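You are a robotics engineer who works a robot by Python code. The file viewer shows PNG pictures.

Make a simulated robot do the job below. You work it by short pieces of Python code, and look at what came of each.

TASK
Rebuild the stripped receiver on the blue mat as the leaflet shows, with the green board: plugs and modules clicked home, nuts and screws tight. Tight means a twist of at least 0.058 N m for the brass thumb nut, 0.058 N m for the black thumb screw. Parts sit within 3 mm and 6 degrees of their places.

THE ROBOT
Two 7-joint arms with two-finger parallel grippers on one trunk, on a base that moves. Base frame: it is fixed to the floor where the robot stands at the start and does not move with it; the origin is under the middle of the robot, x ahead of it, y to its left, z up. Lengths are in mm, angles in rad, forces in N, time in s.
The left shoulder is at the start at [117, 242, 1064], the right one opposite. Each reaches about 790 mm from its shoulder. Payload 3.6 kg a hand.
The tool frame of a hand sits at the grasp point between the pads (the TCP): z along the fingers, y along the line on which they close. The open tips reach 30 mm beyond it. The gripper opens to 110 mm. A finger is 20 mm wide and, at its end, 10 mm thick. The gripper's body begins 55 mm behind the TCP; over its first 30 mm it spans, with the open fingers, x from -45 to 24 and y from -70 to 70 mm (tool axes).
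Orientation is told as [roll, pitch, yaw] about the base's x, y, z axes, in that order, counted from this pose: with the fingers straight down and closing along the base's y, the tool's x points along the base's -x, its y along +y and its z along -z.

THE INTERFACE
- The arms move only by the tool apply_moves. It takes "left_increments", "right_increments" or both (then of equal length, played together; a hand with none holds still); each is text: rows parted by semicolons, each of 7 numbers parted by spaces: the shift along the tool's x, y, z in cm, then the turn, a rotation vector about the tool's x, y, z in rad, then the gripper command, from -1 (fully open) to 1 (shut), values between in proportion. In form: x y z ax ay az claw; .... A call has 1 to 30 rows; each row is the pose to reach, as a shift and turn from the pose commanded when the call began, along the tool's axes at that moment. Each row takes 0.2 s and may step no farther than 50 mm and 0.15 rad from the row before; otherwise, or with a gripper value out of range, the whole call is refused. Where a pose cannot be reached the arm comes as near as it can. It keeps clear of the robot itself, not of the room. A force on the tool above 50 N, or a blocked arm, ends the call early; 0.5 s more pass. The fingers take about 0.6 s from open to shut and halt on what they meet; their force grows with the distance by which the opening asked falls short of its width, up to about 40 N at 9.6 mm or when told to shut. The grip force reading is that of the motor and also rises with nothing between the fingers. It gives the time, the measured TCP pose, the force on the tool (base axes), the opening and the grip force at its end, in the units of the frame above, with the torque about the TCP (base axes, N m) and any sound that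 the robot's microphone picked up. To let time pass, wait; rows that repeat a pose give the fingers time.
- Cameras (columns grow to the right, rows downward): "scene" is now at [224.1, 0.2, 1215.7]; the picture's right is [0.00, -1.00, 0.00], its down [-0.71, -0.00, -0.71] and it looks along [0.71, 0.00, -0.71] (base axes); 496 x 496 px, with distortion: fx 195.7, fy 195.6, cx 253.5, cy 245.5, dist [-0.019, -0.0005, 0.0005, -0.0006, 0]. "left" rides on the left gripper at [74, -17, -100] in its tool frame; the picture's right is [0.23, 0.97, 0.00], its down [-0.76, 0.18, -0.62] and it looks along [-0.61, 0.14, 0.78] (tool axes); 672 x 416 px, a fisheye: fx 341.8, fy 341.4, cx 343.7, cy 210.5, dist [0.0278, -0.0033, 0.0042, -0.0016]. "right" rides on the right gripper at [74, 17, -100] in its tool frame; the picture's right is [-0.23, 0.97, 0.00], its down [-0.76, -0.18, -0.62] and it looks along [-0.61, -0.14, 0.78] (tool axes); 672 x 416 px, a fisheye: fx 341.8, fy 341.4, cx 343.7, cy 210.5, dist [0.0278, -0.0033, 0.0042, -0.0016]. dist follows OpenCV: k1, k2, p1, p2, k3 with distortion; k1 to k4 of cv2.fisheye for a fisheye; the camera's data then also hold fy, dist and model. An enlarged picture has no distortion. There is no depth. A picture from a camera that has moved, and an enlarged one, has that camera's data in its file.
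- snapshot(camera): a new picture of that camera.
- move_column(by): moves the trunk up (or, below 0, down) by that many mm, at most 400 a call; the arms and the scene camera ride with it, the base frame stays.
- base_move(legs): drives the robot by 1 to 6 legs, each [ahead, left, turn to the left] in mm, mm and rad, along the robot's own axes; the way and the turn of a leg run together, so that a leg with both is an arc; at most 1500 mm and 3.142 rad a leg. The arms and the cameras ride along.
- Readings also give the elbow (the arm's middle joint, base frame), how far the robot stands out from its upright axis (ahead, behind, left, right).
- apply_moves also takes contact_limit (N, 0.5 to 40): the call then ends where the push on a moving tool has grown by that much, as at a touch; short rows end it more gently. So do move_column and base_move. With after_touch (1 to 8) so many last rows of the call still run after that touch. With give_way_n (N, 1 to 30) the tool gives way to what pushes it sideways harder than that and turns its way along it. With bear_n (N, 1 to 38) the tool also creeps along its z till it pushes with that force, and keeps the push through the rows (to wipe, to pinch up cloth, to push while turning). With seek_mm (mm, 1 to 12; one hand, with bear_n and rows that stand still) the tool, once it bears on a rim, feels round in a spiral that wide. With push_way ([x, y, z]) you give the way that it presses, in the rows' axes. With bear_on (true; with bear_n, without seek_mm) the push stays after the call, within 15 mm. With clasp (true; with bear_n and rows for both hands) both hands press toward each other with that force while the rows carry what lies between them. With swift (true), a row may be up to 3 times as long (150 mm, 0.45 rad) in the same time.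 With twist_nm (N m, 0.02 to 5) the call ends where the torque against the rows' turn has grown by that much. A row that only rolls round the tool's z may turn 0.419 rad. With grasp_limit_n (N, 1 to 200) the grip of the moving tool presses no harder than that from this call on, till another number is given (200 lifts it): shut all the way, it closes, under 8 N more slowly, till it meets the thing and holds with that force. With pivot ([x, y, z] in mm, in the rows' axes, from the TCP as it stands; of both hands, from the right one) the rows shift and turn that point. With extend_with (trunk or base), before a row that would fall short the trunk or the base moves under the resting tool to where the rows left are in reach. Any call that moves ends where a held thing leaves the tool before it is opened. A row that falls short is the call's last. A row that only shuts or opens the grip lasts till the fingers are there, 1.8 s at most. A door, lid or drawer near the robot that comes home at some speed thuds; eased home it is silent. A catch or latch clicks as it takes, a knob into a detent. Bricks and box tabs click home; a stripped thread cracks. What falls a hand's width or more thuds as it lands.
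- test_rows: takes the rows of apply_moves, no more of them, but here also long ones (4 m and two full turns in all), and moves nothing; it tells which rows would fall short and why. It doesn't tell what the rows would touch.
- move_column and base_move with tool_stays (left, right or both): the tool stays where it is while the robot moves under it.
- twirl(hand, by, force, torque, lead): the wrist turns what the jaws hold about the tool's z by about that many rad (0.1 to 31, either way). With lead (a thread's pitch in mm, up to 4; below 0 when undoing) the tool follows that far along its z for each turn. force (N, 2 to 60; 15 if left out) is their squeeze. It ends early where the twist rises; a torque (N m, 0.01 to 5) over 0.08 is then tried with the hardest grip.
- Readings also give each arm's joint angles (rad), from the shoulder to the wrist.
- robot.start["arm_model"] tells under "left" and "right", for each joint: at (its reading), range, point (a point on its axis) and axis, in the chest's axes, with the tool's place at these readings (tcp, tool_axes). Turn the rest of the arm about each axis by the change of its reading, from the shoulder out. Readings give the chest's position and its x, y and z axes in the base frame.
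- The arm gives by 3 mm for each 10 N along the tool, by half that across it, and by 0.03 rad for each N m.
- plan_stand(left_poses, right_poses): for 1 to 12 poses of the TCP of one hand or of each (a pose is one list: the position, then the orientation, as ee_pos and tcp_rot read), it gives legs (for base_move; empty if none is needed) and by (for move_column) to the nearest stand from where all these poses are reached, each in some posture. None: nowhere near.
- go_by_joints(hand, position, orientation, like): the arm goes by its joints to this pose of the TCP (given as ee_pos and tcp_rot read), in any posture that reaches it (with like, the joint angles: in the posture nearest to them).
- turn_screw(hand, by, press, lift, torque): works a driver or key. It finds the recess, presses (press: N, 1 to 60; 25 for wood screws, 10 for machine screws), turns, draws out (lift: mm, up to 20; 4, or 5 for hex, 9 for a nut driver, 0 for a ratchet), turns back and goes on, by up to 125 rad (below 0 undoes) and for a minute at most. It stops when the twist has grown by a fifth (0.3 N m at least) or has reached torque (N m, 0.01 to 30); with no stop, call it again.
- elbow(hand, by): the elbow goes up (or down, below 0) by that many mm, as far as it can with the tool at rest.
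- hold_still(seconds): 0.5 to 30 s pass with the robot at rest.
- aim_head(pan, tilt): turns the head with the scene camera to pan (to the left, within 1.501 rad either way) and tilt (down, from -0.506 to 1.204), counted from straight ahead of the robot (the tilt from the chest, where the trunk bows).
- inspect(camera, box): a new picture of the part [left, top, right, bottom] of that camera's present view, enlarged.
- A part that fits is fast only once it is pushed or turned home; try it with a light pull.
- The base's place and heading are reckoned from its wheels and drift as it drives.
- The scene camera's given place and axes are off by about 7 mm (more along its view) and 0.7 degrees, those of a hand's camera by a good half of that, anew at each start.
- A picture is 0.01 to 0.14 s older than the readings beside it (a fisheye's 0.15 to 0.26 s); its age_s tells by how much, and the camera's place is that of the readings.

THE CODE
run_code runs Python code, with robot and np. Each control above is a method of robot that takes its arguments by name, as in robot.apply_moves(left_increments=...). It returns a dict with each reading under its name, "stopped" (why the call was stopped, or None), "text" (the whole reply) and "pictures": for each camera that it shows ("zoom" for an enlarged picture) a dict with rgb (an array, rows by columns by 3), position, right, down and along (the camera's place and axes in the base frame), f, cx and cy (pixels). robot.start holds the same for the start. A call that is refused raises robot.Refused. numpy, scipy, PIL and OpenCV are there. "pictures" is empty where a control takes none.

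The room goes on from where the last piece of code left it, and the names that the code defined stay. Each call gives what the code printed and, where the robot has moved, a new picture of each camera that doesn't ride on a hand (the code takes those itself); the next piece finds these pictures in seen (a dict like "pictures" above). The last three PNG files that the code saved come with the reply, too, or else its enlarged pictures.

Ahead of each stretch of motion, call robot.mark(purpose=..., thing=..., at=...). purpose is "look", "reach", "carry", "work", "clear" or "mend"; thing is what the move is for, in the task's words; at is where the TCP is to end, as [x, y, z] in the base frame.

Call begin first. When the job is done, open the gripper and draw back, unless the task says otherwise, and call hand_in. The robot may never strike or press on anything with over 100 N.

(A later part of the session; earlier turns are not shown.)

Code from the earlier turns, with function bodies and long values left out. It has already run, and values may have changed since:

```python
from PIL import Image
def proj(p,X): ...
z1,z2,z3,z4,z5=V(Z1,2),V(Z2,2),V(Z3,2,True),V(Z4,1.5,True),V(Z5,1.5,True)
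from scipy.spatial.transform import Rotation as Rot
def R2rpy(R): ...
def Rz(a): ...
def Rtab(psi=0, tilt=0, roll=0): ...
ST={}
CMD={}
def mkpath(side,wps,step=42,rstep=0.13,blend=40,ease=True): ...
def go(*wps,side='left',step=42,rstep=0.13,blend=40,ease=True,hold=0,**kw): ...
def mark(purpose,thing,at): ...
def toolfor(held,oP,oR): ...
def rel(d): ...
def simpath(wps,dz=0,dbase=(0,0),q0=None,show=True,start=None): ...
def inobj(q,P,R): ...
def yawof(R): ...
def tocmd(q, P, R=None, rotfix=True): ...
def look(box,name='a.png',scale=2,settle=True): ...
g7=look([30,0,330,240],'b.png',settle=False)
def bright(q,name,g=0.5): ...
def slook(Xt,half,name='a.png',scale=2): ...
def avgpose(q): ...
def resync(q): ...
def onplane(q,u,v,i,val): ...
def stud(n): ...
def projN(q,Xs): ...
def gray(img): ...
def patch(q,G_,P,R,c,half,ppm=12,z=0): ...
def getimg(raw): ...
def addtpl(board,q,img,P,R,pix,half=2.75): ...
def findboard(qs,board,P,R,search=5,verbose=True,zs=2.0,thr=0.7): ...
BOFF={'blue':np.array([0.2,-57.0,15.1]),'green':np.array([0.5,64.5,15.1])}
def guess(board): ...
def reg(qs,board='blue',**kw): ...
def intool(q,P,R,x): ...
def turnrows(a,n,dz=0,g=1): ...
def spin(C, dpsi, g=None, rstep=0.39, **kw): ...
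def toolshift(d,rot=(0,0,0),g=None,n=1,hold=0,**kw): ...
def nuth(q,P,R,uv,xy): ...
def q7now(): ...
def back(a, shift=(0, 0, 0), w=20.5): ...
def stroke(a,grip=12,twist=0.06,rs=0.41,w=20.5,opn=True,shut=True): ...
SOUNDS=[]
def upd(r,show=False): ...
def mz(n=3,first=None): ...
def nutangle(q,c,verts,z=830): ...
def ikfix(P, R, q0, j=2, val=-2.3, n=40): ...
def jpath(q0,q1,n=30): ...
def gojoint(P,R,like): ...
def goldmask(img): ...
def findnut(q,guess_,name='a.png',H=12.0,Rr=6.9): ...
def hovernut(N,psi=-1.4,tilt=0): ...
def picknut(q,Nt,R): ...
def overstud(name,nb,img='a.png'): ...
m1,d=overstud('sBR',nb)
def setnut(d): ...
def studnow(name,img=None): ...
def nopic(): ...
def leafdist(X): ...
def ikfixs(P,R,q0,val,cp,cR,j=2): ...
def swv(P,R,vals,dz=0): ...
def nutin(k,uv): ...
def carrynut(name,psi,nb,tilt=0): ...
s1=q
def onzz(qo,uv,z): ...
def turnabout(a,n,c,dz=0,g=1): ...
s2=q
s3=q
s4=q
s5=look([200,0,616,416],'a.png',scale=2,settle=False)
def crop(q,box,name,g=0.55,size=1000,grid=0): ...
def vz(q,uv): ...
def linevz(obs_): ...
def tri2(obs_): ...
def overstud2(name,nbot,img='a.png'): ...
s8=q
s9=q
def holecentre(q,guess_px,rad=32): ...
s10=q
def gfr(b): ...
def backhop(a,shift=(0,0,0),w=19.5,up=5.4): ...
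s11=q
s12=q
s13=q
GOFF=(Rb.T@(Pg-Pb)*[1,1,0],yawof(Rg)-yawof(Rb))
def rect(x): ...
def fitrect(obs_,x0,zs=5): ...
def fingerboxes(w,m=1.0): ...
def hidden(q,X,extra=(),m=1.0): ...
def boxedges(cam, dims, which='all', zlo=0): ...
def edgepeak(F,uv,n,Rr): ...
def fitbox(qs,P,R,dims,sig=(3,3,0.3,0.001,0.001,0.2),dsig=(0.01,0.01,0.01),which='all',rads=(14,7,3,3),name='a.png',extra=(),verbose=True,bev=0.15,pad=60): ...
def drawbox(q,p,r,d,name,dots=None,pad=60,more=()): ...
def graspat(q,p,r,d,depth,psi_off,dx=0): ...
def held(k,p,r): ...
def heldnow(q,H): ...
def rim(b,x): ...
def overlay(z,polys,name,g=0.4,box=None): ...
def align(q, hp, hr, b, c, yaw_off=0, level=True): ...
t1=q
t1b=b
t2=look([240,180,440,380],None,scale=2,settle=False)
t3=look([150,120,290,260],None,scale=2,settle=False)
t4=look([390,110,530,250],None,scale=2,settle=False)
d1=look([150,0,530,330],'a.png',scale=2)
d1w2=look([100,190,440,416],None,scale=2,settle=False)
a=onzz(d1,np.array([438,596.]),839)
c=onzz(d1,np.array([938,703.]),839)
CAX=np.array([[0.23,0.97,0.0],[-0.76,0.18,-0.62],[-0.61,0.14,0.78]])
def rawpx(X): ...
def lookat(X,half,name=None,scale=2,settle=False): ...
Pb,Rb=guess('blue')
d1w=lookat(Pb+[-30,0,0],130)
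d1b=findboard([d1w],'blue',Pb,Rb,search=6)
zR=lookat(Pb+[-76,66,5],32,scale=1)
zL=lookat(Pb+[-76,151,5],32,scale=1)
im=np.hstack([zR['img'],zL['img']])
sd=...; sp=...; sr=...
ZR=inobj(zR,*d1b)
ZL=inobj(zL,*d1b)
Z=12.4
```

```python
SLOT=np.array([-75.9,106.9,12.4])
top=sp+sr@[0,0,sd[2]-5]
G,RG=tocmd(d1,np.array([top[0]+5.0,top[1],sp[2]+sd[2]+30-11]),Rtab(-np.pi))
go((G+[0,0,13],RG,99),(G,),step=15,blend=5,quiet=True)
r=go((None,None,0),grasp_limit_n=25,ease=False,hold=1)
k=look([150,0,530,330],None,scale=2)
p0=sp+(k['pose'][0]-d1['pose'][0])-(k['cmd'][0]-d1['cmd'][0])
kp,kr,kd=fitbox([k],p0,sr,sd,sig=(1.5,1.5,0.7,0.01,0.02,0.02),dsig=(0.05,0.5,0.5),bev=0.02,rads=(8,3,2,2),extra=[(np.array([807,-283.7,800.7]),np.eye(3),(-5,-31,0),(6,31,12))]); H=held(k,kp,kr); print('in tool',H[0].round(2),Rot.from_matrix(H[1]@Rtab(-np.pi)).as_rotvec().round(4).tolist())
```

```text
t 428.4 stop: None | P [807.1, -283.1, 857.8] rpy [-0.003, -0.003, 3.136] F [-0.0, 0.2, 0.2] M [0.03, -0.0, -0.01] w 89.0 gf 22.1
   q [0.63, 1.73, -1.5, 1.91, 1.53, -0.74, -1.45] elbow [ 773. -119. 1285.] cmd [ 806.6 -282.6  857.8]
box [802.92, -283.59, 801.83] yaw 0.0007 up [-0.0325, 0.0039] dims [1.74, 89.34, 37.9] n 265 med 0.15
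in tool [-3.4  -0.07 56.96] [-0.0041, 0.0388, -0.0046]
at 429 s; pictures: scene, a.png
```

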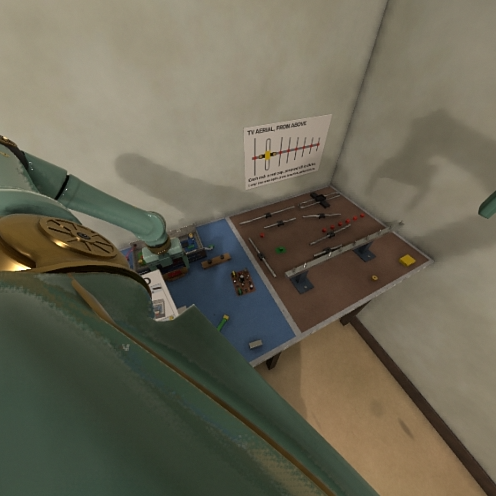

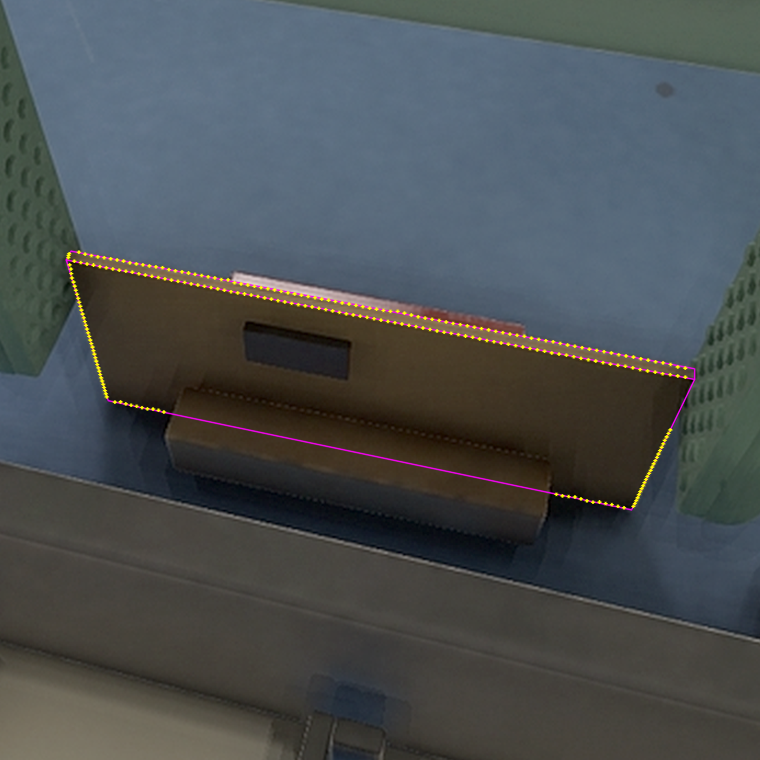

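```python
kd=np.array([1.7,90.0,38.25])
kp,kr,kd=fitbox([k],kp+0.0075*(kp-k['position']),kr,kd,sig=(1.5,1.5,2,0.01,0.02,0.02),dsig=(0.03,0.02,0.5),bev=0.05,rads=(3,2,2),name=None,extra=[(np.array([807,-283.7,800.7]),np.eye(3),(-5,-31,0),(6,31,12))]); H=held(k,kp,kr); print('in tool',H[0].round(2),Rot.from_matrix(H[1]@Rtab(-np.pi)).as_rotvec().round(4).tolist())
Pb,Rb=guess('blue'); tgt=Pb+Rb@SLOT
TP,TR=toolfor(H,tgt+[4.5,0,8],Rb); print(TP,R2rpy(TR))
up=CMD['left'][1]@H[1]@[0,0,1.]
w=[(rel(up*22),),(rel([0,4,68]),),(TP+[1,-3,36],TR),(TP,)]
qq=simpath(w); p=mkpath('left',w,step=10,blend=14); print([(P+R@H[0]).round(0).tolist() for P,R,g in p][3:])
mark('carry','display strip',TP-[4.5,0,29])
r=go(*w,blend=14,step=30)
q=look([150,0,530,330],None,scale=2); resync(q); qw=look([130,0,470,260],None,scale=2,settle=False); bg=findboard([q,qw],'green',guess('green')[0],Rz(0.0)); b=findboard([q],'blue',*guess('blue'))
hp,hr,hd=fitbox([q],*heldnow(q,H),kd,sig=(1,1,0.5,0.01,0.02,0.02),dsig=(0.02,0.02,0.02),bev=0.05,name=None,rads=(5,2,2)); print('in tool',held(q,hp,hr)[0])
def bfromg(g): R=g[1]@Rz(-GOFF[1]); return g[0]-R@GOFF[0],R
b2=bfromg(bg); print(b2[0],yawof(b2[1]))
def slots(b): return [np.array([b[0]+b[1]@[u,v,12.4] for u,v in ((-77.3,v0),(-77.3,v1),(-74.5,v1),(-74.5,v0))]) for v0,v1 in ((61.3,67.2),(146.9,152.55))]
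drawbox(q,hp,hr,hd,'a.png',more=slots(b2)); print('strip in blue',b2[1].T@(hp-b2[0]),yawof(hr)-yawof(b2[1]))
```

```text
box [802.44, -283.7, 800.82] yaw 0.0019 up [-0.0341, 0.0055] dims [1.7, 90.0, 38.21] n 269 med 0.23
in tool [-3.87  0.04 57.97] [-0.0057, 0.0404, -0.0058]
[ 866.56 -230.92  893.97] [-0.01 -0.04  3.12]
 sim: err 0.0 0.00 q [0.69, 1.85, -1.54, 1.73, 1.98, -0.77, -1.99] elbow [ 757.  -99. 1312.] d 434 clear 171 221
[[802.0, -281.0, 835.0], [802.0, -281.0, 845.0], [803.0, -280.0, 855.0], [805.0, -277.0, 864.0], [812.0, -272.0, 868.0], [819.0, -266.0, 869.0], [827.0, -260.0, 870.0], [835.0, -254.0, 870.0], [843.0, -248.0, 871.0], [850.0, -242.0, 871.0], [858.0, -236.0, 869.0], [861.0, -233.0, 861.0], [861.0, -232.0, 851.0], [860.0, -231.0, 841.0], [860.0, -231.0, 836.0]]
t 430.8 stop: None | P [867.0, -230.5, 894.9] rpy [-0.007, -0.042, 3.121] F [-0.5, 0.1, 0.2] M [0.01, -0.01, 0.0] w 89.0 gf 22.0
   q [0.72, 1.84, -1.57, 1.73, 1.98, -0.79, -1.98] elbow [ 758.  -96. 1312.] cmd [ 866.6 -230.9  894. ]
green n 17 [931.64, -217.46, 816.19] yaw 0.0015 tilt [-0.   0.1] rms 0.09
blue n 8 [929.59, -338.39, 816.03] yaw -0.0167 tilt [-0.  0.] rms 0.03
box [859.54, -230.43, 836.97] yaw -0.0130 up [-0.0, -0.0007] dims [1.71, 90.0, 38.21] n 336 med 0.11
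in tool [-3.61 -0.03 57.68]
[ 929.64 -338.2   816.19] -0.01628898641624021
strip in blue [-71.84 106.62  20.78] 0.0032885491187119482
at 431 s; pictures: scene, a.png
```

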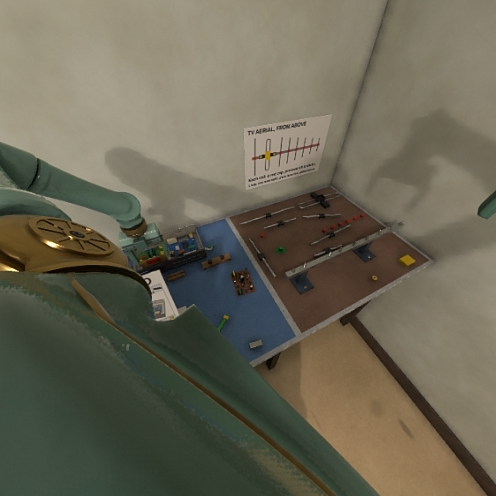

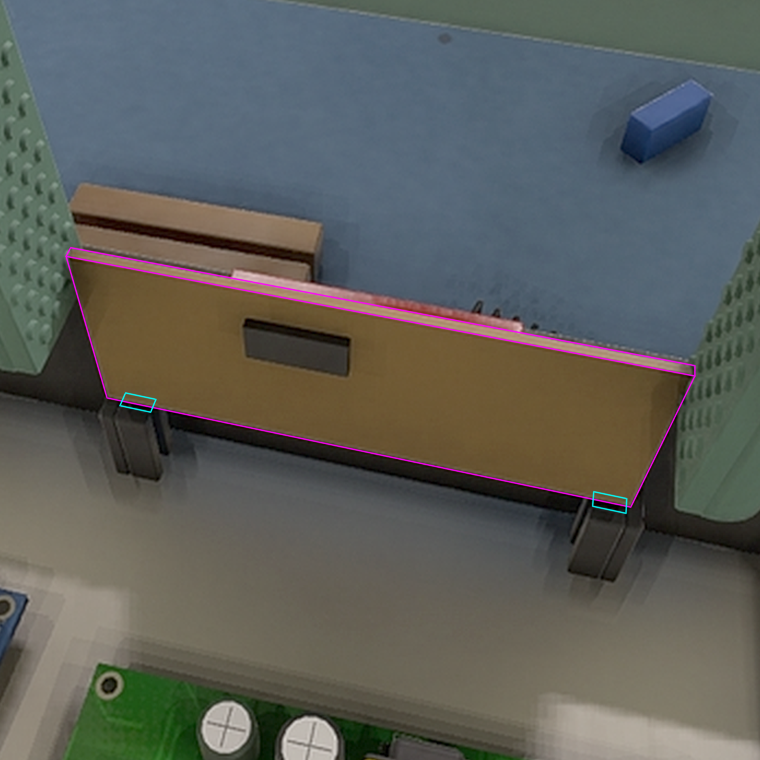

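```python
wb1=q
b=((b[0]+b2[0])/2,b[1]); H=held(q,hp,hr)
P,R=align(q,hp,hr,b,SLOT); print(P-CMD['left'][0],R2rpy(R))
r=go((P+[0,0,3],R),(P+[0,0,-25],),step=4,contact_limit=3.5,blend=1)
def checkstrip(name='a.png'):
    q=look([150,0,530,330],None,scale=2); qw=look([130,0,470,260],None,scale=2,settle=False); b=bfromg(findboard([q,qw],'green',guess('green')[0],Rz(0.0),verbose=False))
    hp,hr,hd=fitbox([q],*heldnow(q,H),kd,sig=(1,1,0.5,0.01,0.02,0.02),dsig=(0.02,0.02,0.02),bev=0.05,name=None,rads=(4,2,2),verbose=False)
    if name: drawbox(q,hp,hr,hd,name,more=slots(b))
    print('in tool',held(q,hp,hr)[0],'strip in blue',b[1].T@(hp-b[0]),round(yawof(hr)-yawof(b[1]),4),hr[:2,2].round(3).tolist(),'F',ST['left_ft_force']); return q,b,hp,hr
q,b,hp,hr=checkstrip()
```

```text
[-4.03  0.3  -8.46] [-0.01 -0.04  3.12]
t 433.9 stop: stopped in row 10 (left hand): the force on the tool changed by as much as was asked; the commanded pose now lies on the row's line, as far along as the tool got | P [863.6, -230.9, 864.9] rpy [-0.007, -0.044, 3.113] F [-0.3, 1.3, 1.0] M [-0.06, 0.03, 0.05] w 89.0 gf 21.9
   q [0.7, 1.77, -1.61, 1.68, 1.94, -0.71, -2.0] elbow [ 764. -108. 1294.] cmd [ 863.6 -230.9  864.9]
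   > stopped in row 10 (left hand): the force on the tool changed by as much as was asked; the commanded pose now lies on the row's line, as far along as the tool got
in tool [-3.53  0.01 57.57] strip in blue [-75.49 106.62  -8.89] -0.0029 [-0.002, 0.002] F [-0.3, 0.2, 1.7]
at 434 s; pictures: scene, a.png
```

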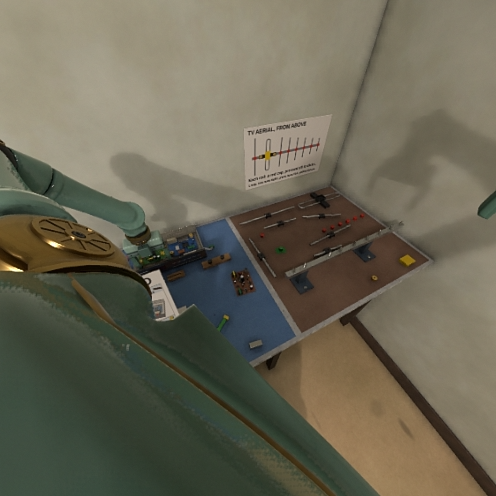

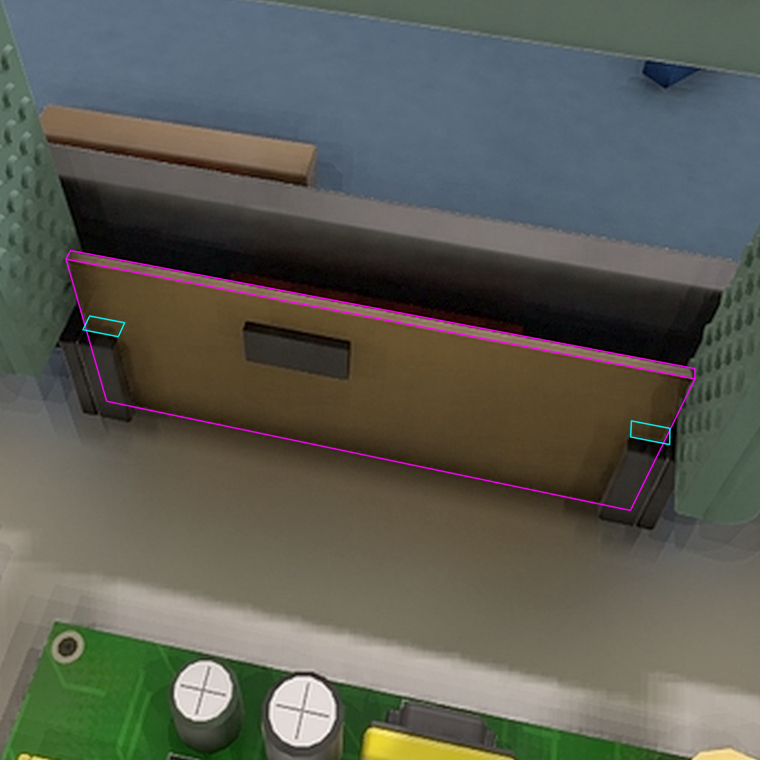

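```python
mark('work','display strip',CMD['left'][0]); resync(q); z0=CMD['left'][0][2]
r=go((rel([0,0,-4.0]),),step=1.4,ease=False,hold=2)
q,b,hp,hr=checkstrip(None); print(SOUNDS); nopic()
```

```text
!! off the command [0.03 0.09 4.08] 0.0029049709669234885
t 435.5 stop: None | P [863.5, -231.0, 864.8] rpy [-0.004, -0.043, 3.113] F [-1.6, 0.4, 11.3] M [-0.08, 0.14, -0.01] w 89.0 gf 21.9
   q [0.7, 1.77, -1.61, 1.67, 1.95, -0.71, -2.0] elbow [ 764. -108. 1294.] cmd [ 863.5 -231.1  860.7]
in tool [-3.56  0.02 57.61] strip in blue [-75.53 106.5   -9.06] -0.003 [-0.003, 0.003] F [-1.0, 0.6, 9.8]
[(418.4, 'heard: snap')]
at 436 s; pictures: scene, n.png
```

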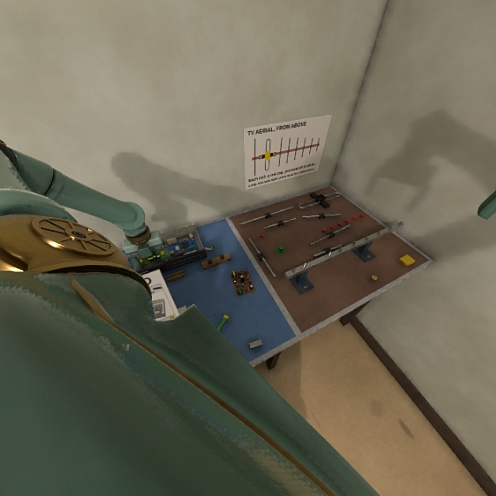

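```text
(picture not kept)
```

```python
import os
print([(f,os.path.getsize(f)//1000) for f in os.listdir('.') if f.endswith('.png')])
out=[]
for k_,v in list(globals().items()):
    if isinstance(v,dict) and ('img' in v or 'rgb' in v) and 'position' in v: out.append(k_)
print(out)
```

```text
[('a.png', 532), ('c.png', 574), ('n.png', 0), ('b.png', 912)]
['S0', 'L0', 'R0', 'S1', 'Z1', 'Z2', 'L1', 'Z3', 'Z4', 'Z5', 'z1', 'z2', 'z3', 'z4', 'z5', 'k', 'v', 'Za', 'Zb', 'Zc', 'z', 'za', 'zb', 'Zd', 'Ze', 's', 'L2', 'w1', 'S2', 'w2', 'w3', 'w4', 'w5', 'q', 'S3', 'L3', 'x1', 'x2', 'x3', 'L4', 'y1', 'y2', 'y3', 'L5', 'y4', 'y5', 'b1', 'b3', 'b4', 'S4', 's4', 'b5', 'q5', 'A', 'd0', 'b6', 'b7', 'b8', 'q7', 'c1', 'c2', 'c3', 'c4', 'c5', 'g1', 'S5', 's5', 'W5', 'g2', 'g3', 'g4', 'g5', 'g6', 'g7', 'g8', 'g9', 'g10', 'g11', 's6', 's7', 'h1', 'n1', 'Bv', 'q7b', 'q1b', 'q7c', 'n2', 'n3', 'n4', 'n5', 'm1', 'sm', 'qb3', 'G6', 'G7', 'G9', 'G11', 'G8', 'M1', 'm2', 'm3', 'm4', 'm5', 'm6', 'm7', 'm8', 'm9', 'm10', 'm11', 'Mq', 'm12', 'k0', 'k1', 'k2', 's8', 'w4r', 's1', 'qo', 's2', 's2w', 's3', 'Bq', 's9', 's10', 'A8', 'A9', 's11', 's12', 's13', 'm0', 'M3', 'qm', 'wd', 't1', 't2', 't3', 't4', 'd1', 'd1w', 'd1w2', 'zR', 'zL', 'ZR', 'ZL', 'T4', 'T3', 'qw', 'wb1']
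at 436 s; pictures: none, as the robot has not moved
```

```python
from PIL import ImageDraw
def getim(v): return np.asarray(v['img'] if 'img' in v else v['rgb']).astype(np.uint8)
names=['S0','S1','Z1','Z2','L1','Z3','Z4','Z5','z1','z2','z3','z4','z5','Za','Zb','Zc','za','zb','Zd','Ze']
sheet=Image.new('RGB',(5*230,4*230))
for i,n in enumerate(names):
    im=Image.fromarray(getim(globals()[n])); im.thumbnail((228,228)); ImageDraw.Draw(im).text((4,4),n,fill=(255,0,0)); sheet.paste(im,(230*(i%5),230*(i//5)))
sheet.save('a.png')
```

```text
at 436 s; pictures: a.png
```

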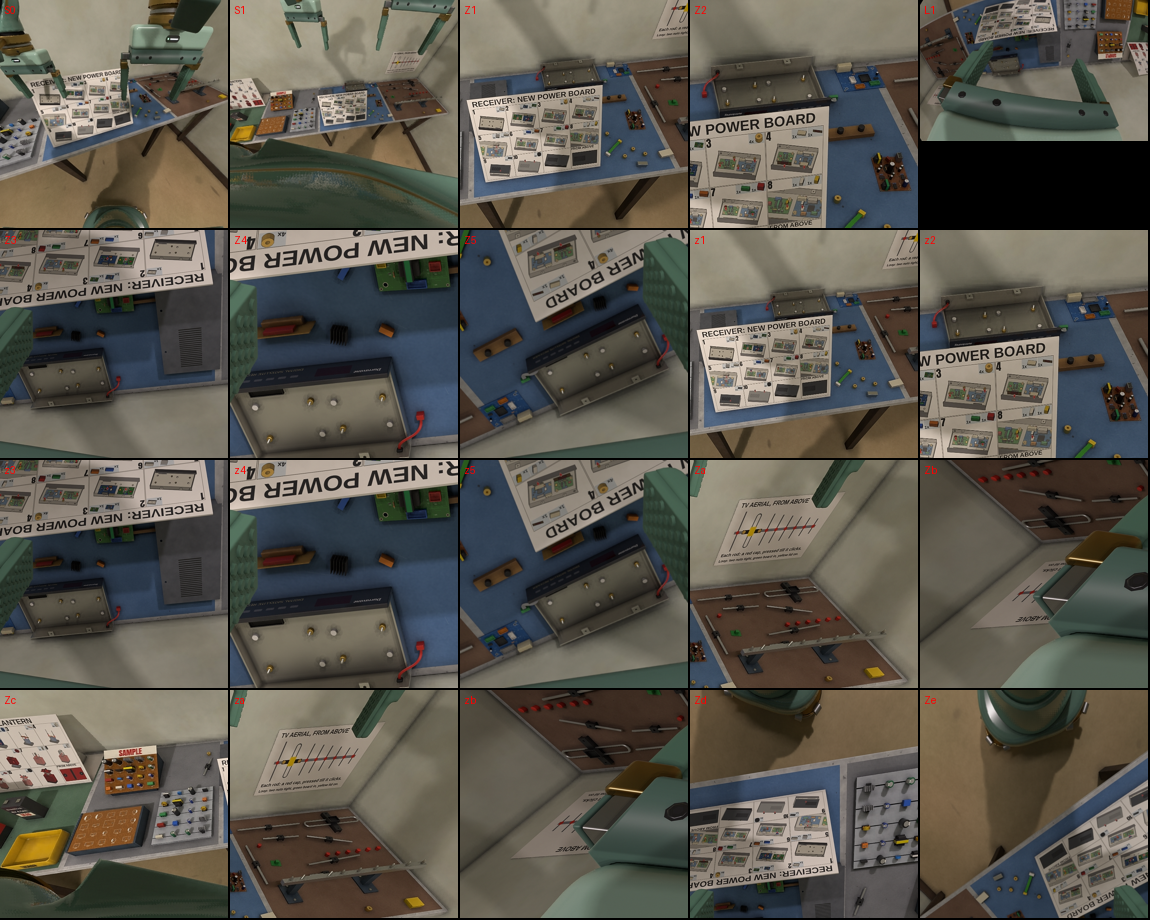

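```python
im=Image.fromarray(getim(z2)); print(im.size); W_=im.size[0]
im.crop((int(W_*0.28),int(W_*0.55),int(W_*0.64),int(W_*1.0))).resize((900,1125),Image.LANCZOS).save('a.png')
```

```text
(496, 496)
at 436 s; pictures: a.png
```

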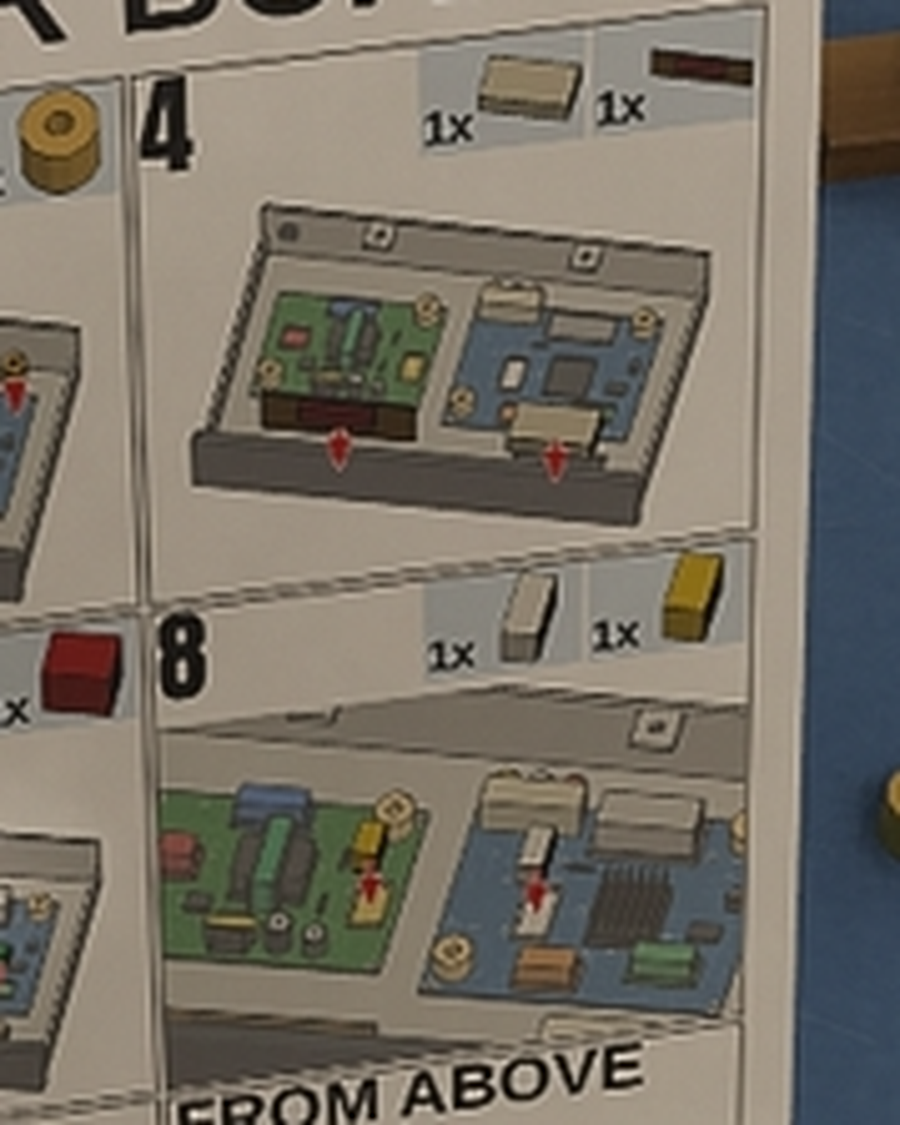

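```python
hs=[onzz(d1,np.array(p,float),818) for p in ((1046,828),(1172,890))]; print(hs)
mark('clear','display strip',rel([0,0,40]))
r=go((rel([0,0,4.0]),),(rel([0,0,4.01]),None,97),ease=False,hold=1,quiet=True,blend=0)
HS=np.array([819.,-206.5,818]); RH=Rtab(-np.pi+0.12)
mark('reach','heat sink',HS+[0,0,21])
w=[(rel([2,0,38]),None,97),(HS+[3,0,80],RH,40),(HS+[-2,0,48],RH,36)]
simpath(w); r=go(*w,blend=12,step=30)
h1=look([170,0,510,300],None,scale=2); resync(h1); h2=lookat(HS,60,scale=1.4); bright(h2,'a.png',0.45); Image.fromarray(h1['img']).resize((800,800)).save('b.png')
```

```text
[array([ 809.68, -215.32,  818.  ]), array([ 815.44, -194.98,  818.  ])]
 sim: err 0.0 0.00 q [0.62, 1.86, -1.67, 1.9, 1.59, -0.52, -1.59] elbow [ 756.  -97. 1317.] d 398 clear 178 178
t 439.0 stop: None | P [816.4, -205.4, 864.7] rpy [0.0, -0.002, -3.021] F [-0.6, 0.5, 0.2] M [0.0, 0.03, 0.01] w 60.8 gf 0.1
   q [0.61, 1.86, -1.66, 1.89, 1.61, -0.51, -1.61] elbow [ 757.  -97. 1319.] cmd [ 817.  -206.5  866. ]
at 440 s; pictures: scene, a.png, b.png
```

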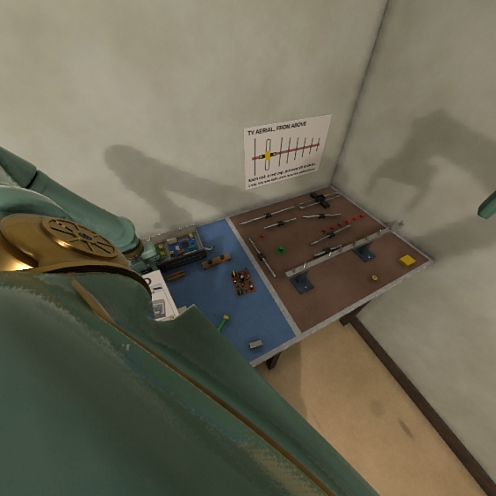

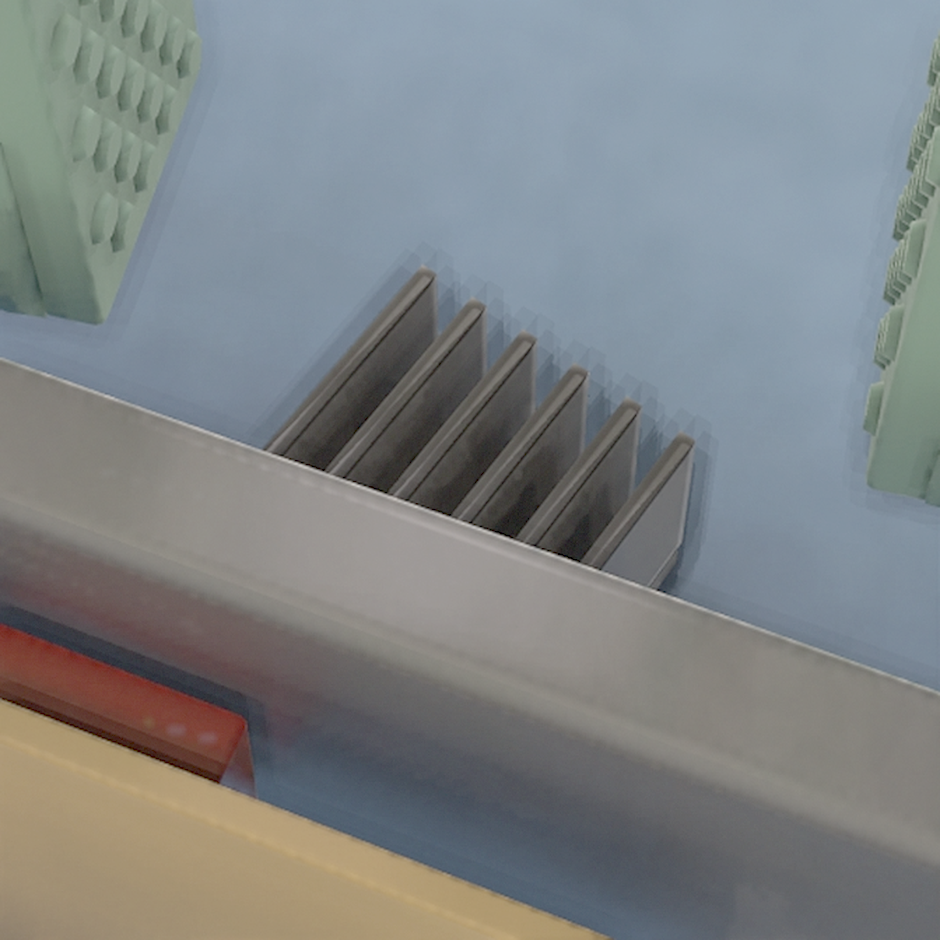

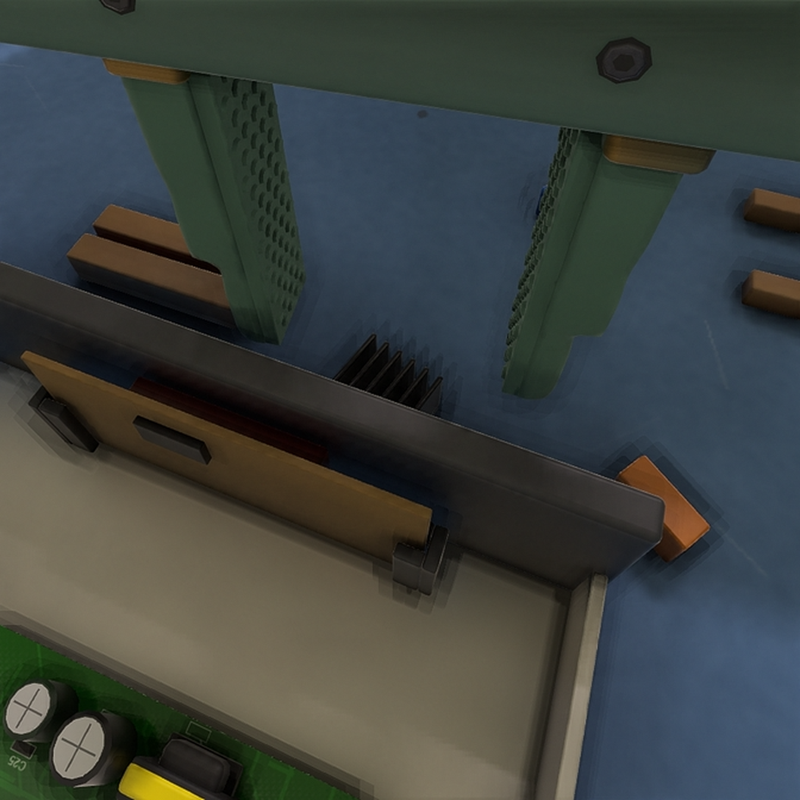

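```python
print(ST['left_gripper_width'])
g_=findboard([h1,look([260,0,560,120],None,scale=2,settle=False)],'green',guess('green')[0],Rz(0.0))
a=onzz(h2,np.array([681,560.]),800.7-0.8); print('foot FL',a)
for zt in (814,816,818,820,822):
    A_=onzz(h2,np.array([421,267.]),zt); B_=onzz(h2,np.array([694,439.]),zt); C_=onzz(h2,np.array([598,569.]),zt); print(zt,A_[:2].round(1),B_[:2].round(1),np.linalg.norm(A_-B_).round(1),'yaw',round(np.arctan2(*(B_-A_)[1::-1])-np.pi/2,3),round(np.arctan2(*(C_-B_)[1::-1]),3), onzz(d1,np.array([1046,828.]),zt)[:2].round(1), onzz(d1,np.array([1173,891.]),zt)[:2].round(1))
print('panel top outer edge',onzz(h2,np.array([0,359.]),853).round(1),onzz(h2,np.array([939,690.]),853).round(1))
print(onzz(h2,np.array([684,540.]),802.5))
```

```text
43.0
green n 5 [931.36, -217.29, 817.36] yaw 0.0023 tilt [ 0.1 -0. ] rms 0.19
foot FL [ 814.05 -193.44  799.9 ]
814 [ 805.9 -215.8] [ 812. -194.] 22.6 yaw -0.274 -0.276 [ 808. -214.] [ 814. -193.]
816 [ 807.  -215.3] [ 813.  -193.8] 22.3 yaw -0.274 -0.276 [ 808.8 -214.7] [ 814.8 -193.9]
818 [ 808.1 -214.8] [ 814.1 -193.7] 22.0 yaw -0.274 -0.276 [ 809.7 -215.3] [ 815.6 -194.8]
820 [ 809.2 -214.4] [ 815.1 -193.5] 21.7 yaw -0.274 -0.276 [ 810.5 -216. ] [ 816.4 -195.7]
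822 [ 810.3 -213.9] [ 816.1 -193.3] 21.4 yaw -0.274 -0.276 [ 811.4 -216.6] [ 817.2 -196.6]
panel top outer edge [ 839.7 -224.6  853. ] [ 840.3 -176.   853. ]
[ 813.75 -193.47  802.5 ]
at 440 s; pictures: 534_zoom.png
```

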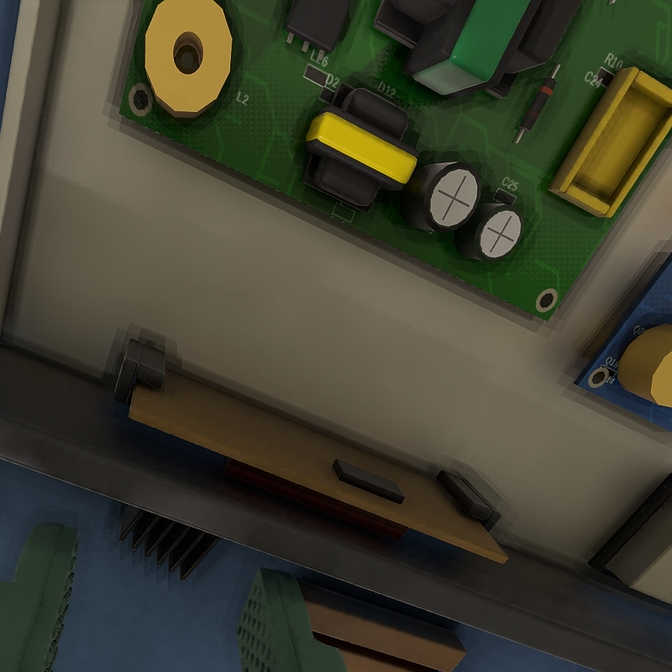

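```python
hp0=np.array([821.7,-207.2,800.2]); hr0=Rz(-0.275); hd0=np.array([22,22,17.8])
G,RG=graspat(h1,hp0,hr0,hd0,9,-np.pi,dx=-5)
go((G+[-1,0,16],RG,30),(G,),step=12,rstep=0.11,blend=5,contact_limit=6)
r=go((None,None,0),grasp_limit_n=25,ease=False,hold=1)
k=look([250,70,430,250],None,scale=1.5); bright(k,'a.png',0.45)
```

```text
t 441.8 stop: None | P [816.8, -205.9, 838.9] rpy [-0.005, -0.002, 2.863] F [-0.9, -0.6, 0.5] M [-0.02, -0.0, 0.02] w 30.2 gf 0.2
   q [0.58, 1.77, -1.67, 1.83, 1.54, -0.46, -1.96] elbow [ 765. -110. 1296.] cmd [ 817.4 -206.3  838.8]
t 442.8 stop: None | P [817.0, -207.5, 838.2] rpy [-0.005, -0.004, 2.863] F [-0.6, 0.5, -0.5] M [-0.01, -0.01, -0.01] w 20.9 gf 23.4
   q [0.58, 1.77, -1.67, 1.82, 1.54, -0.47, -1.96] elbow [ 764. -111. 1297.] cmd [ 817.4 -206.3  838.8]
at 443 s; pictures: scene, a.png
```

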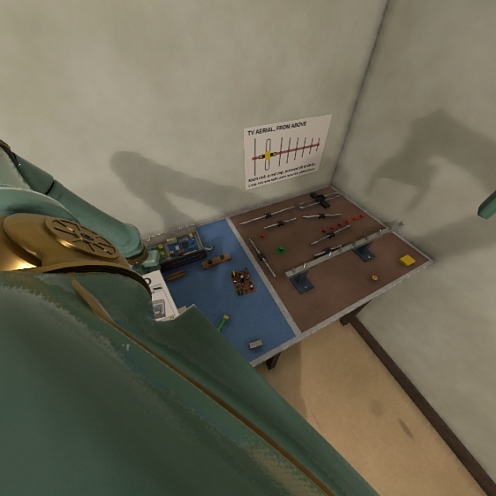

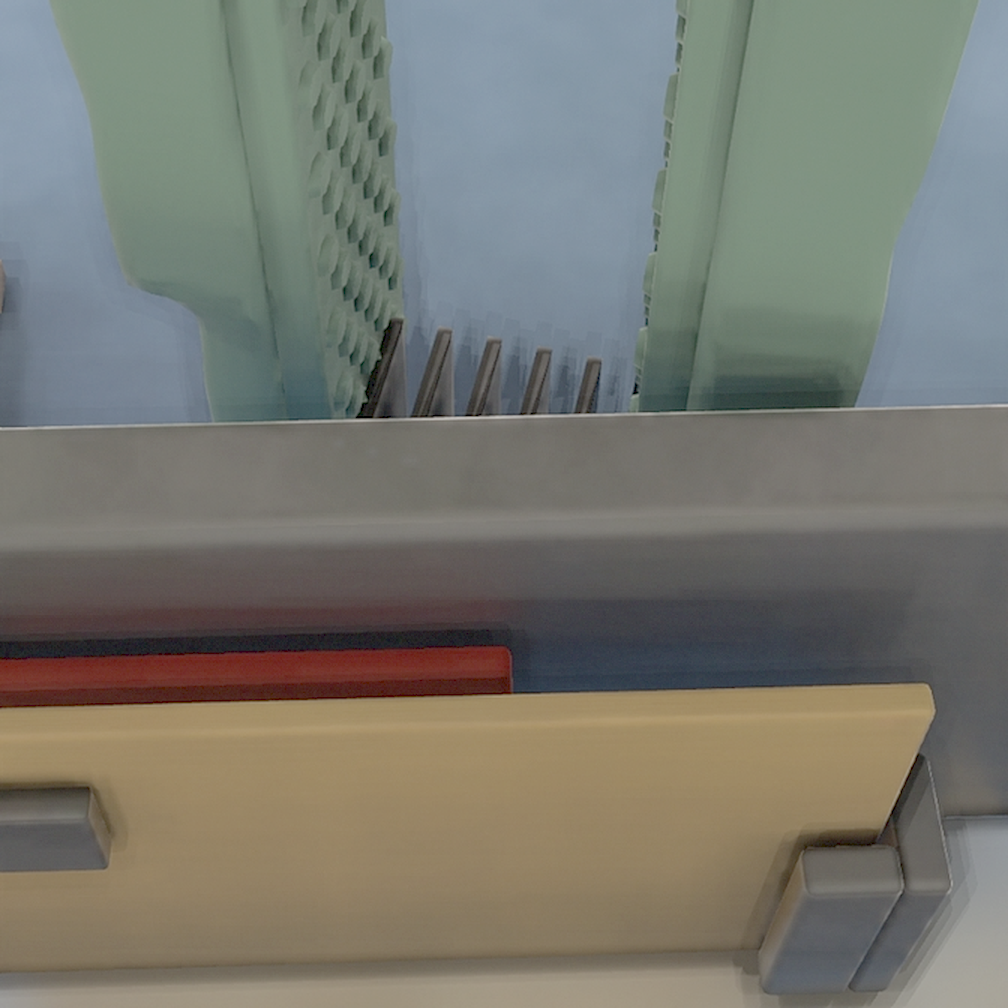

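```python
def inobj2(q,P,R):
    o=inobj(q,P,R); o['pose']=(R.T@(q['pose'][0]-P),R.T@q['pose'][1]); return o
def reb(q,board):
    b=findboard([q],board,guess(board)[0],Rz(-0.008),verbose=False,search=6); return inobj2(q,*b)
BV=[reb(v,'blue') for v in (t1,s4,s13,s3,s1)]+[inobj2(t2,*t1b)]
GV=[reb(v,'green') for v in (s2,s8,s9,s11,s12,s5,s10)]
SK={}
init={'black':(-3.8,-11.1,26,26),'can':(30.4,-9.3,17,40),'orange':(-32,10.9,12.6,24),'green':(-25.9,-30.2,12,26),'white':(-5.9,22,22.5,13.2),'blue':(27,3.7,11.9,26.8),'red':(4.2,31.95,13.4,15.2),'yellow':(-8,-39.3,18.4,12.3)}
tiles=[]
for n,(cu,cv_,su,sv) in init.items():
    Vs=GV if n in('blue','red','yellow') else BV
    Vs=[v for v in Vs if ((proj(v,np.array([cu,cv_,2.]))>60)&(proj(v,np.array([cu,cv_,2.]))<v['img'].shape[0]-40)).all() and not hidden(v,np.array([[cu,cv_,4.]]))[0]]
    if n=='can': Vs=BV[1:3]+[reb(m1,'blue'),reb(g7,'blue')]
    p,r_,d_=fitbox(Vs,[cu,cv_,0],np.eye(3),(su,sv,4.3),sig=(1,1,0.02,1e-4,1e-4,0.002),dsig=(1,1,0.3),which='sil',rads=(6,4,3,2),name='a.png',verbose=False,bev=0.1,pad=25)
    SK[n]=np.r_[p[:2],d_]; print(n,len(Vs),SK[n].round(2)); tiles.append(Image.open('a.png').resize((380,380)))
sheet=Image.new('RGB',(1520,760))
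for i,t_ in enumerate(tiles): sheet.paste(t_,(380*(i%4),380*(i//4)))
sheet.save('a.png')
```

```text
black 1 [ -3.88 -11.04  26.16  26.27   4.32]
can 4 [30.17 -9.02 17.96 40.13  4.52]
orange 2 [-32.02  10.99  13.01  24.06   4.4 ]
green 1 [-25.92 -30.12  12.06  26.08   4.36]
white 5 [-5.9  22.04 22.07 13.05  4.47]
blue 6 [27.12  4.04 12.12 28.13  4.43]
red 6 [ 4.08 32.14 13.15 16.13  4.43]
yellow 6 [ -7.95 -39.07  18.06  13.03   4.47]
at 443 s; pictures: a.png
```

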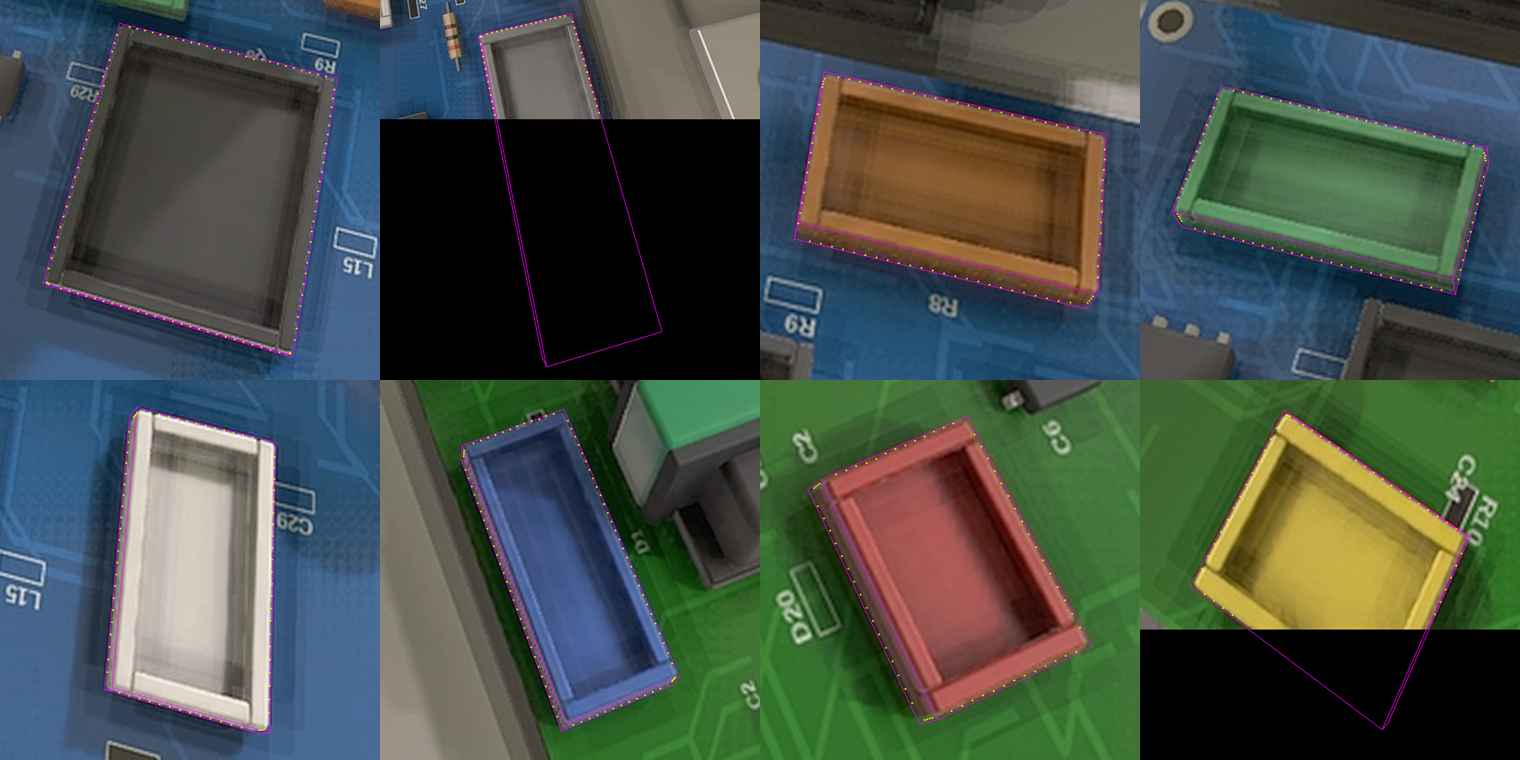

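```python
SKC={'black':(-3.9,-11.0),'can':(30.1,-9.0),'orange':(-31.95,11.0),'green':(-25.92,-30.05),'white':(-5.92,22.03),'blue':(27.08,4.03),'red':(4.08,32.08),'yellow':(-7.95,-39.05)}
SKB={n:('green' if n in('blue','red','yellow') else 'blue') for n in SKC}
def boardnow(n):
    if n=='blue': return guess('blue')
    P,R=guess('blue'); return P+R@GOFF[0],R@Rz(GOFF[1])
def sockpose(n,b=None): b=b or boardnow(SKB[n]); return b[0]+b[1]@np.r_[SKC[n],4.4],b[1]
def sockrim(n,b): return [rim(b,np.r_[SKC[n],SK[n][2:4],4.4]),rim(b,np.r_[SKC[n],SK[n][2:4]-3.2,4.4])]
Pb,Rb=b; cP=np.r_[(Pb-Rb@BOFF['blue'])[:2],800.7]; cR_=Rz(-0.0165)
H=(np.array([5.0,0,38.8]),Rtab(-np.pi).T); kd=np.array([22,22,17.8])
X,Rs=sockpose('black'); TP,TR=toolfor(H,X+[0,0,10],Rs); print(TP,R2rpy(TR))
w=[(rel([-3,0,35]),),(rel([-2,-8,72]),),(TP+[-25,35,40],TR),(TP,)]
qq=simpath(w); p=mkpath('left',w,step=10,blend=18); print([(P+R@H[0]).round(0).tolist() for P,R,g in p][4:14])
mark('carry','heat sink',TP-[0,0,13])
r=go(*w,blend=18,step=35)
def lookpart(n,H,kd,name='a.png',**kw):
    q=look([150,0,530,330],None,scale=2); resync(q); z=look([260,90,420,250],None,scale=1.5,settle=False)
    b=findboard([q,z],SKB[n],*boardnow(SKB[n]),search=6)
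    a=dict(sig=(1.5,1,1,0.02,0.02,0.03),dsig=(0.03,0.03,0.3),rads=(12,6,4,3),bev=0.12); a.update(kw)
    hp,hr,hd=fitbox([z],*heldnow(q,H),kd,name=None,**a); Hn=held(q,hp,hr)
    if name: drawbox(z,hp,hr,hd,name,more=sockrim(n,b))
    print('in tool',Hn[0].round(2).tolist(),'| from socket',(b[1].T@(hp-b[0])-np.r_[SKC[n],4.4]).round(2).tolist(),'yaw %.4f'%(yawof(hr)-yawof(b[1])),'F',ST['left_ft_force'])
    return q,z,b,hp,hr,hd
q,z,b,hp,hr,hd=lookpart('black',H,kd,which='sil')
```

```text
[ 922.12 -349.42  869.  ] [0.   0.   3.13]
 sim: err 0.0 0.00 q [0.67, 1.49, -1.23, 1.38, 1.93, -1.09, -1.81] elbow [ 783. -162. 1229.] d 500 clear 176 180
[[820.0, -210.0, 844.0], [820.0, -212.0, 853.0], [821.0, -214.0, 863.0], [824.0, -220.0, 869.0], [830.0, -227.0, 872.0], [836.0, -235.0, 872.0], [842.0, -242.0, 872.0], [849.0, -250.0, 871.0], [855.0, -257.0, 871.0], [861.0, -265.0, 871.0]]
t 445.6 stop: None | P [921.7, -350.6, 868.9] rpy [-0.005, 0.001, 3.122] F [0.2, 0.7, -0.2] M [0.02, 0.02, -0.01] w 20.9 gf 22.9
   q [0.69, 1.49, -1.25, 1.38, 1.92, -1.09, -1.81] elbow [ 780. -162. 1227.] cmd [ 922.1 -349.4  869. ]
blue n 14 [930.59, -338.08, 815.5] yaw -0.0171 tilt [-0.1  0.1] rms 0.26
box [926.21, -349.44, 827.43] yaw -0.0029 up [0.0057, 0.0077] dims [22.0, 22.0, 17.63] n 65 med 0.73
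in tool [4.6, 0.02, 39.97] | from socket [-0.29, -0.44, 7.53] yaw 0.0142 F [0.6, 1.9, 0.0]
at 446 s; pictures: scene, a.png
```

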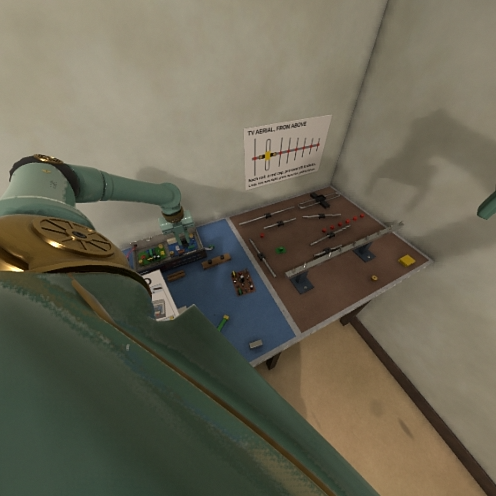

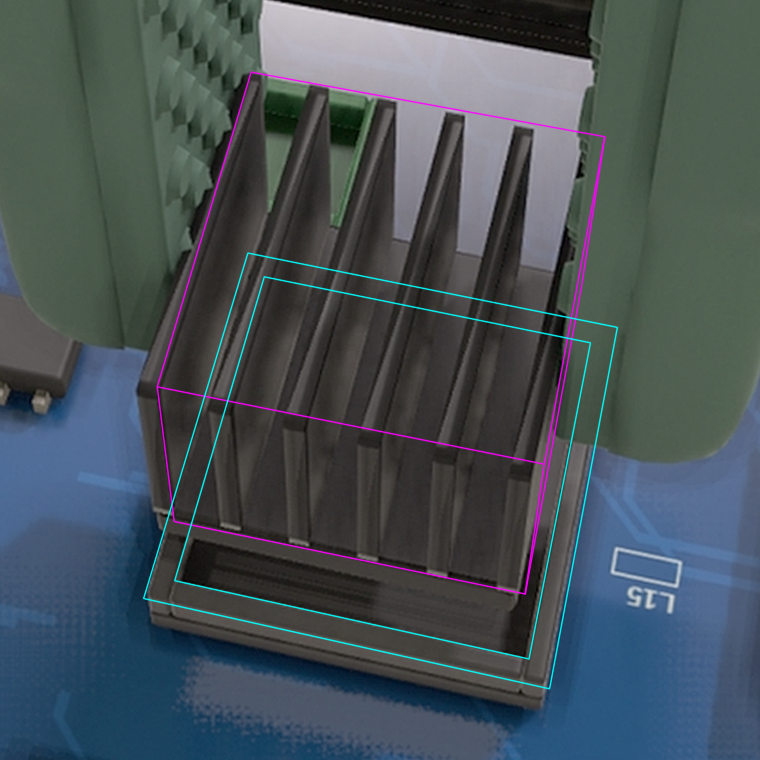

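```python
fa=crop(z,(280,180,740,700),'a.png',0.5,1040)
```

```text
a.png origin (280, 180) scale 2.0
at 446 s; pictures: a.png
```

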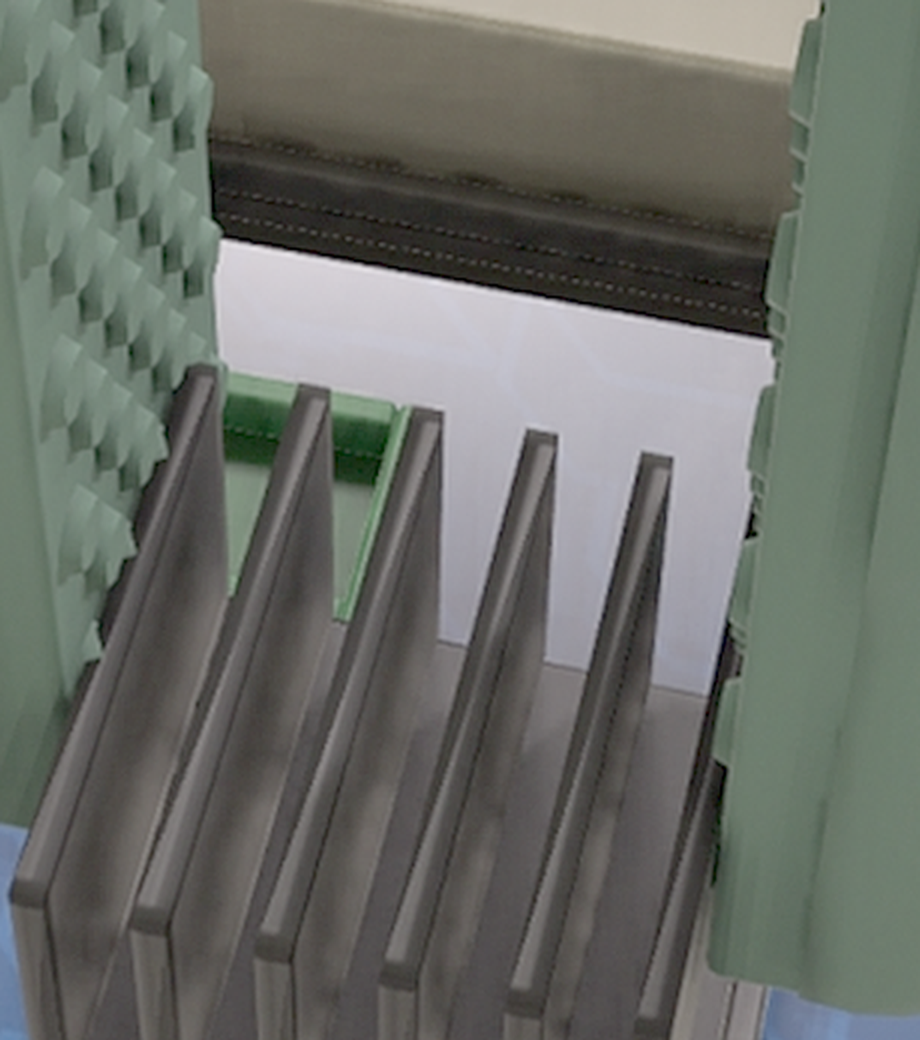

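```python
fb=crop(z,(260,600,700,900),'a.png',0.45,1100)
```

```text
a.png origin (260, 600) scale 2.5
at 446 s; pictures: a.png
```

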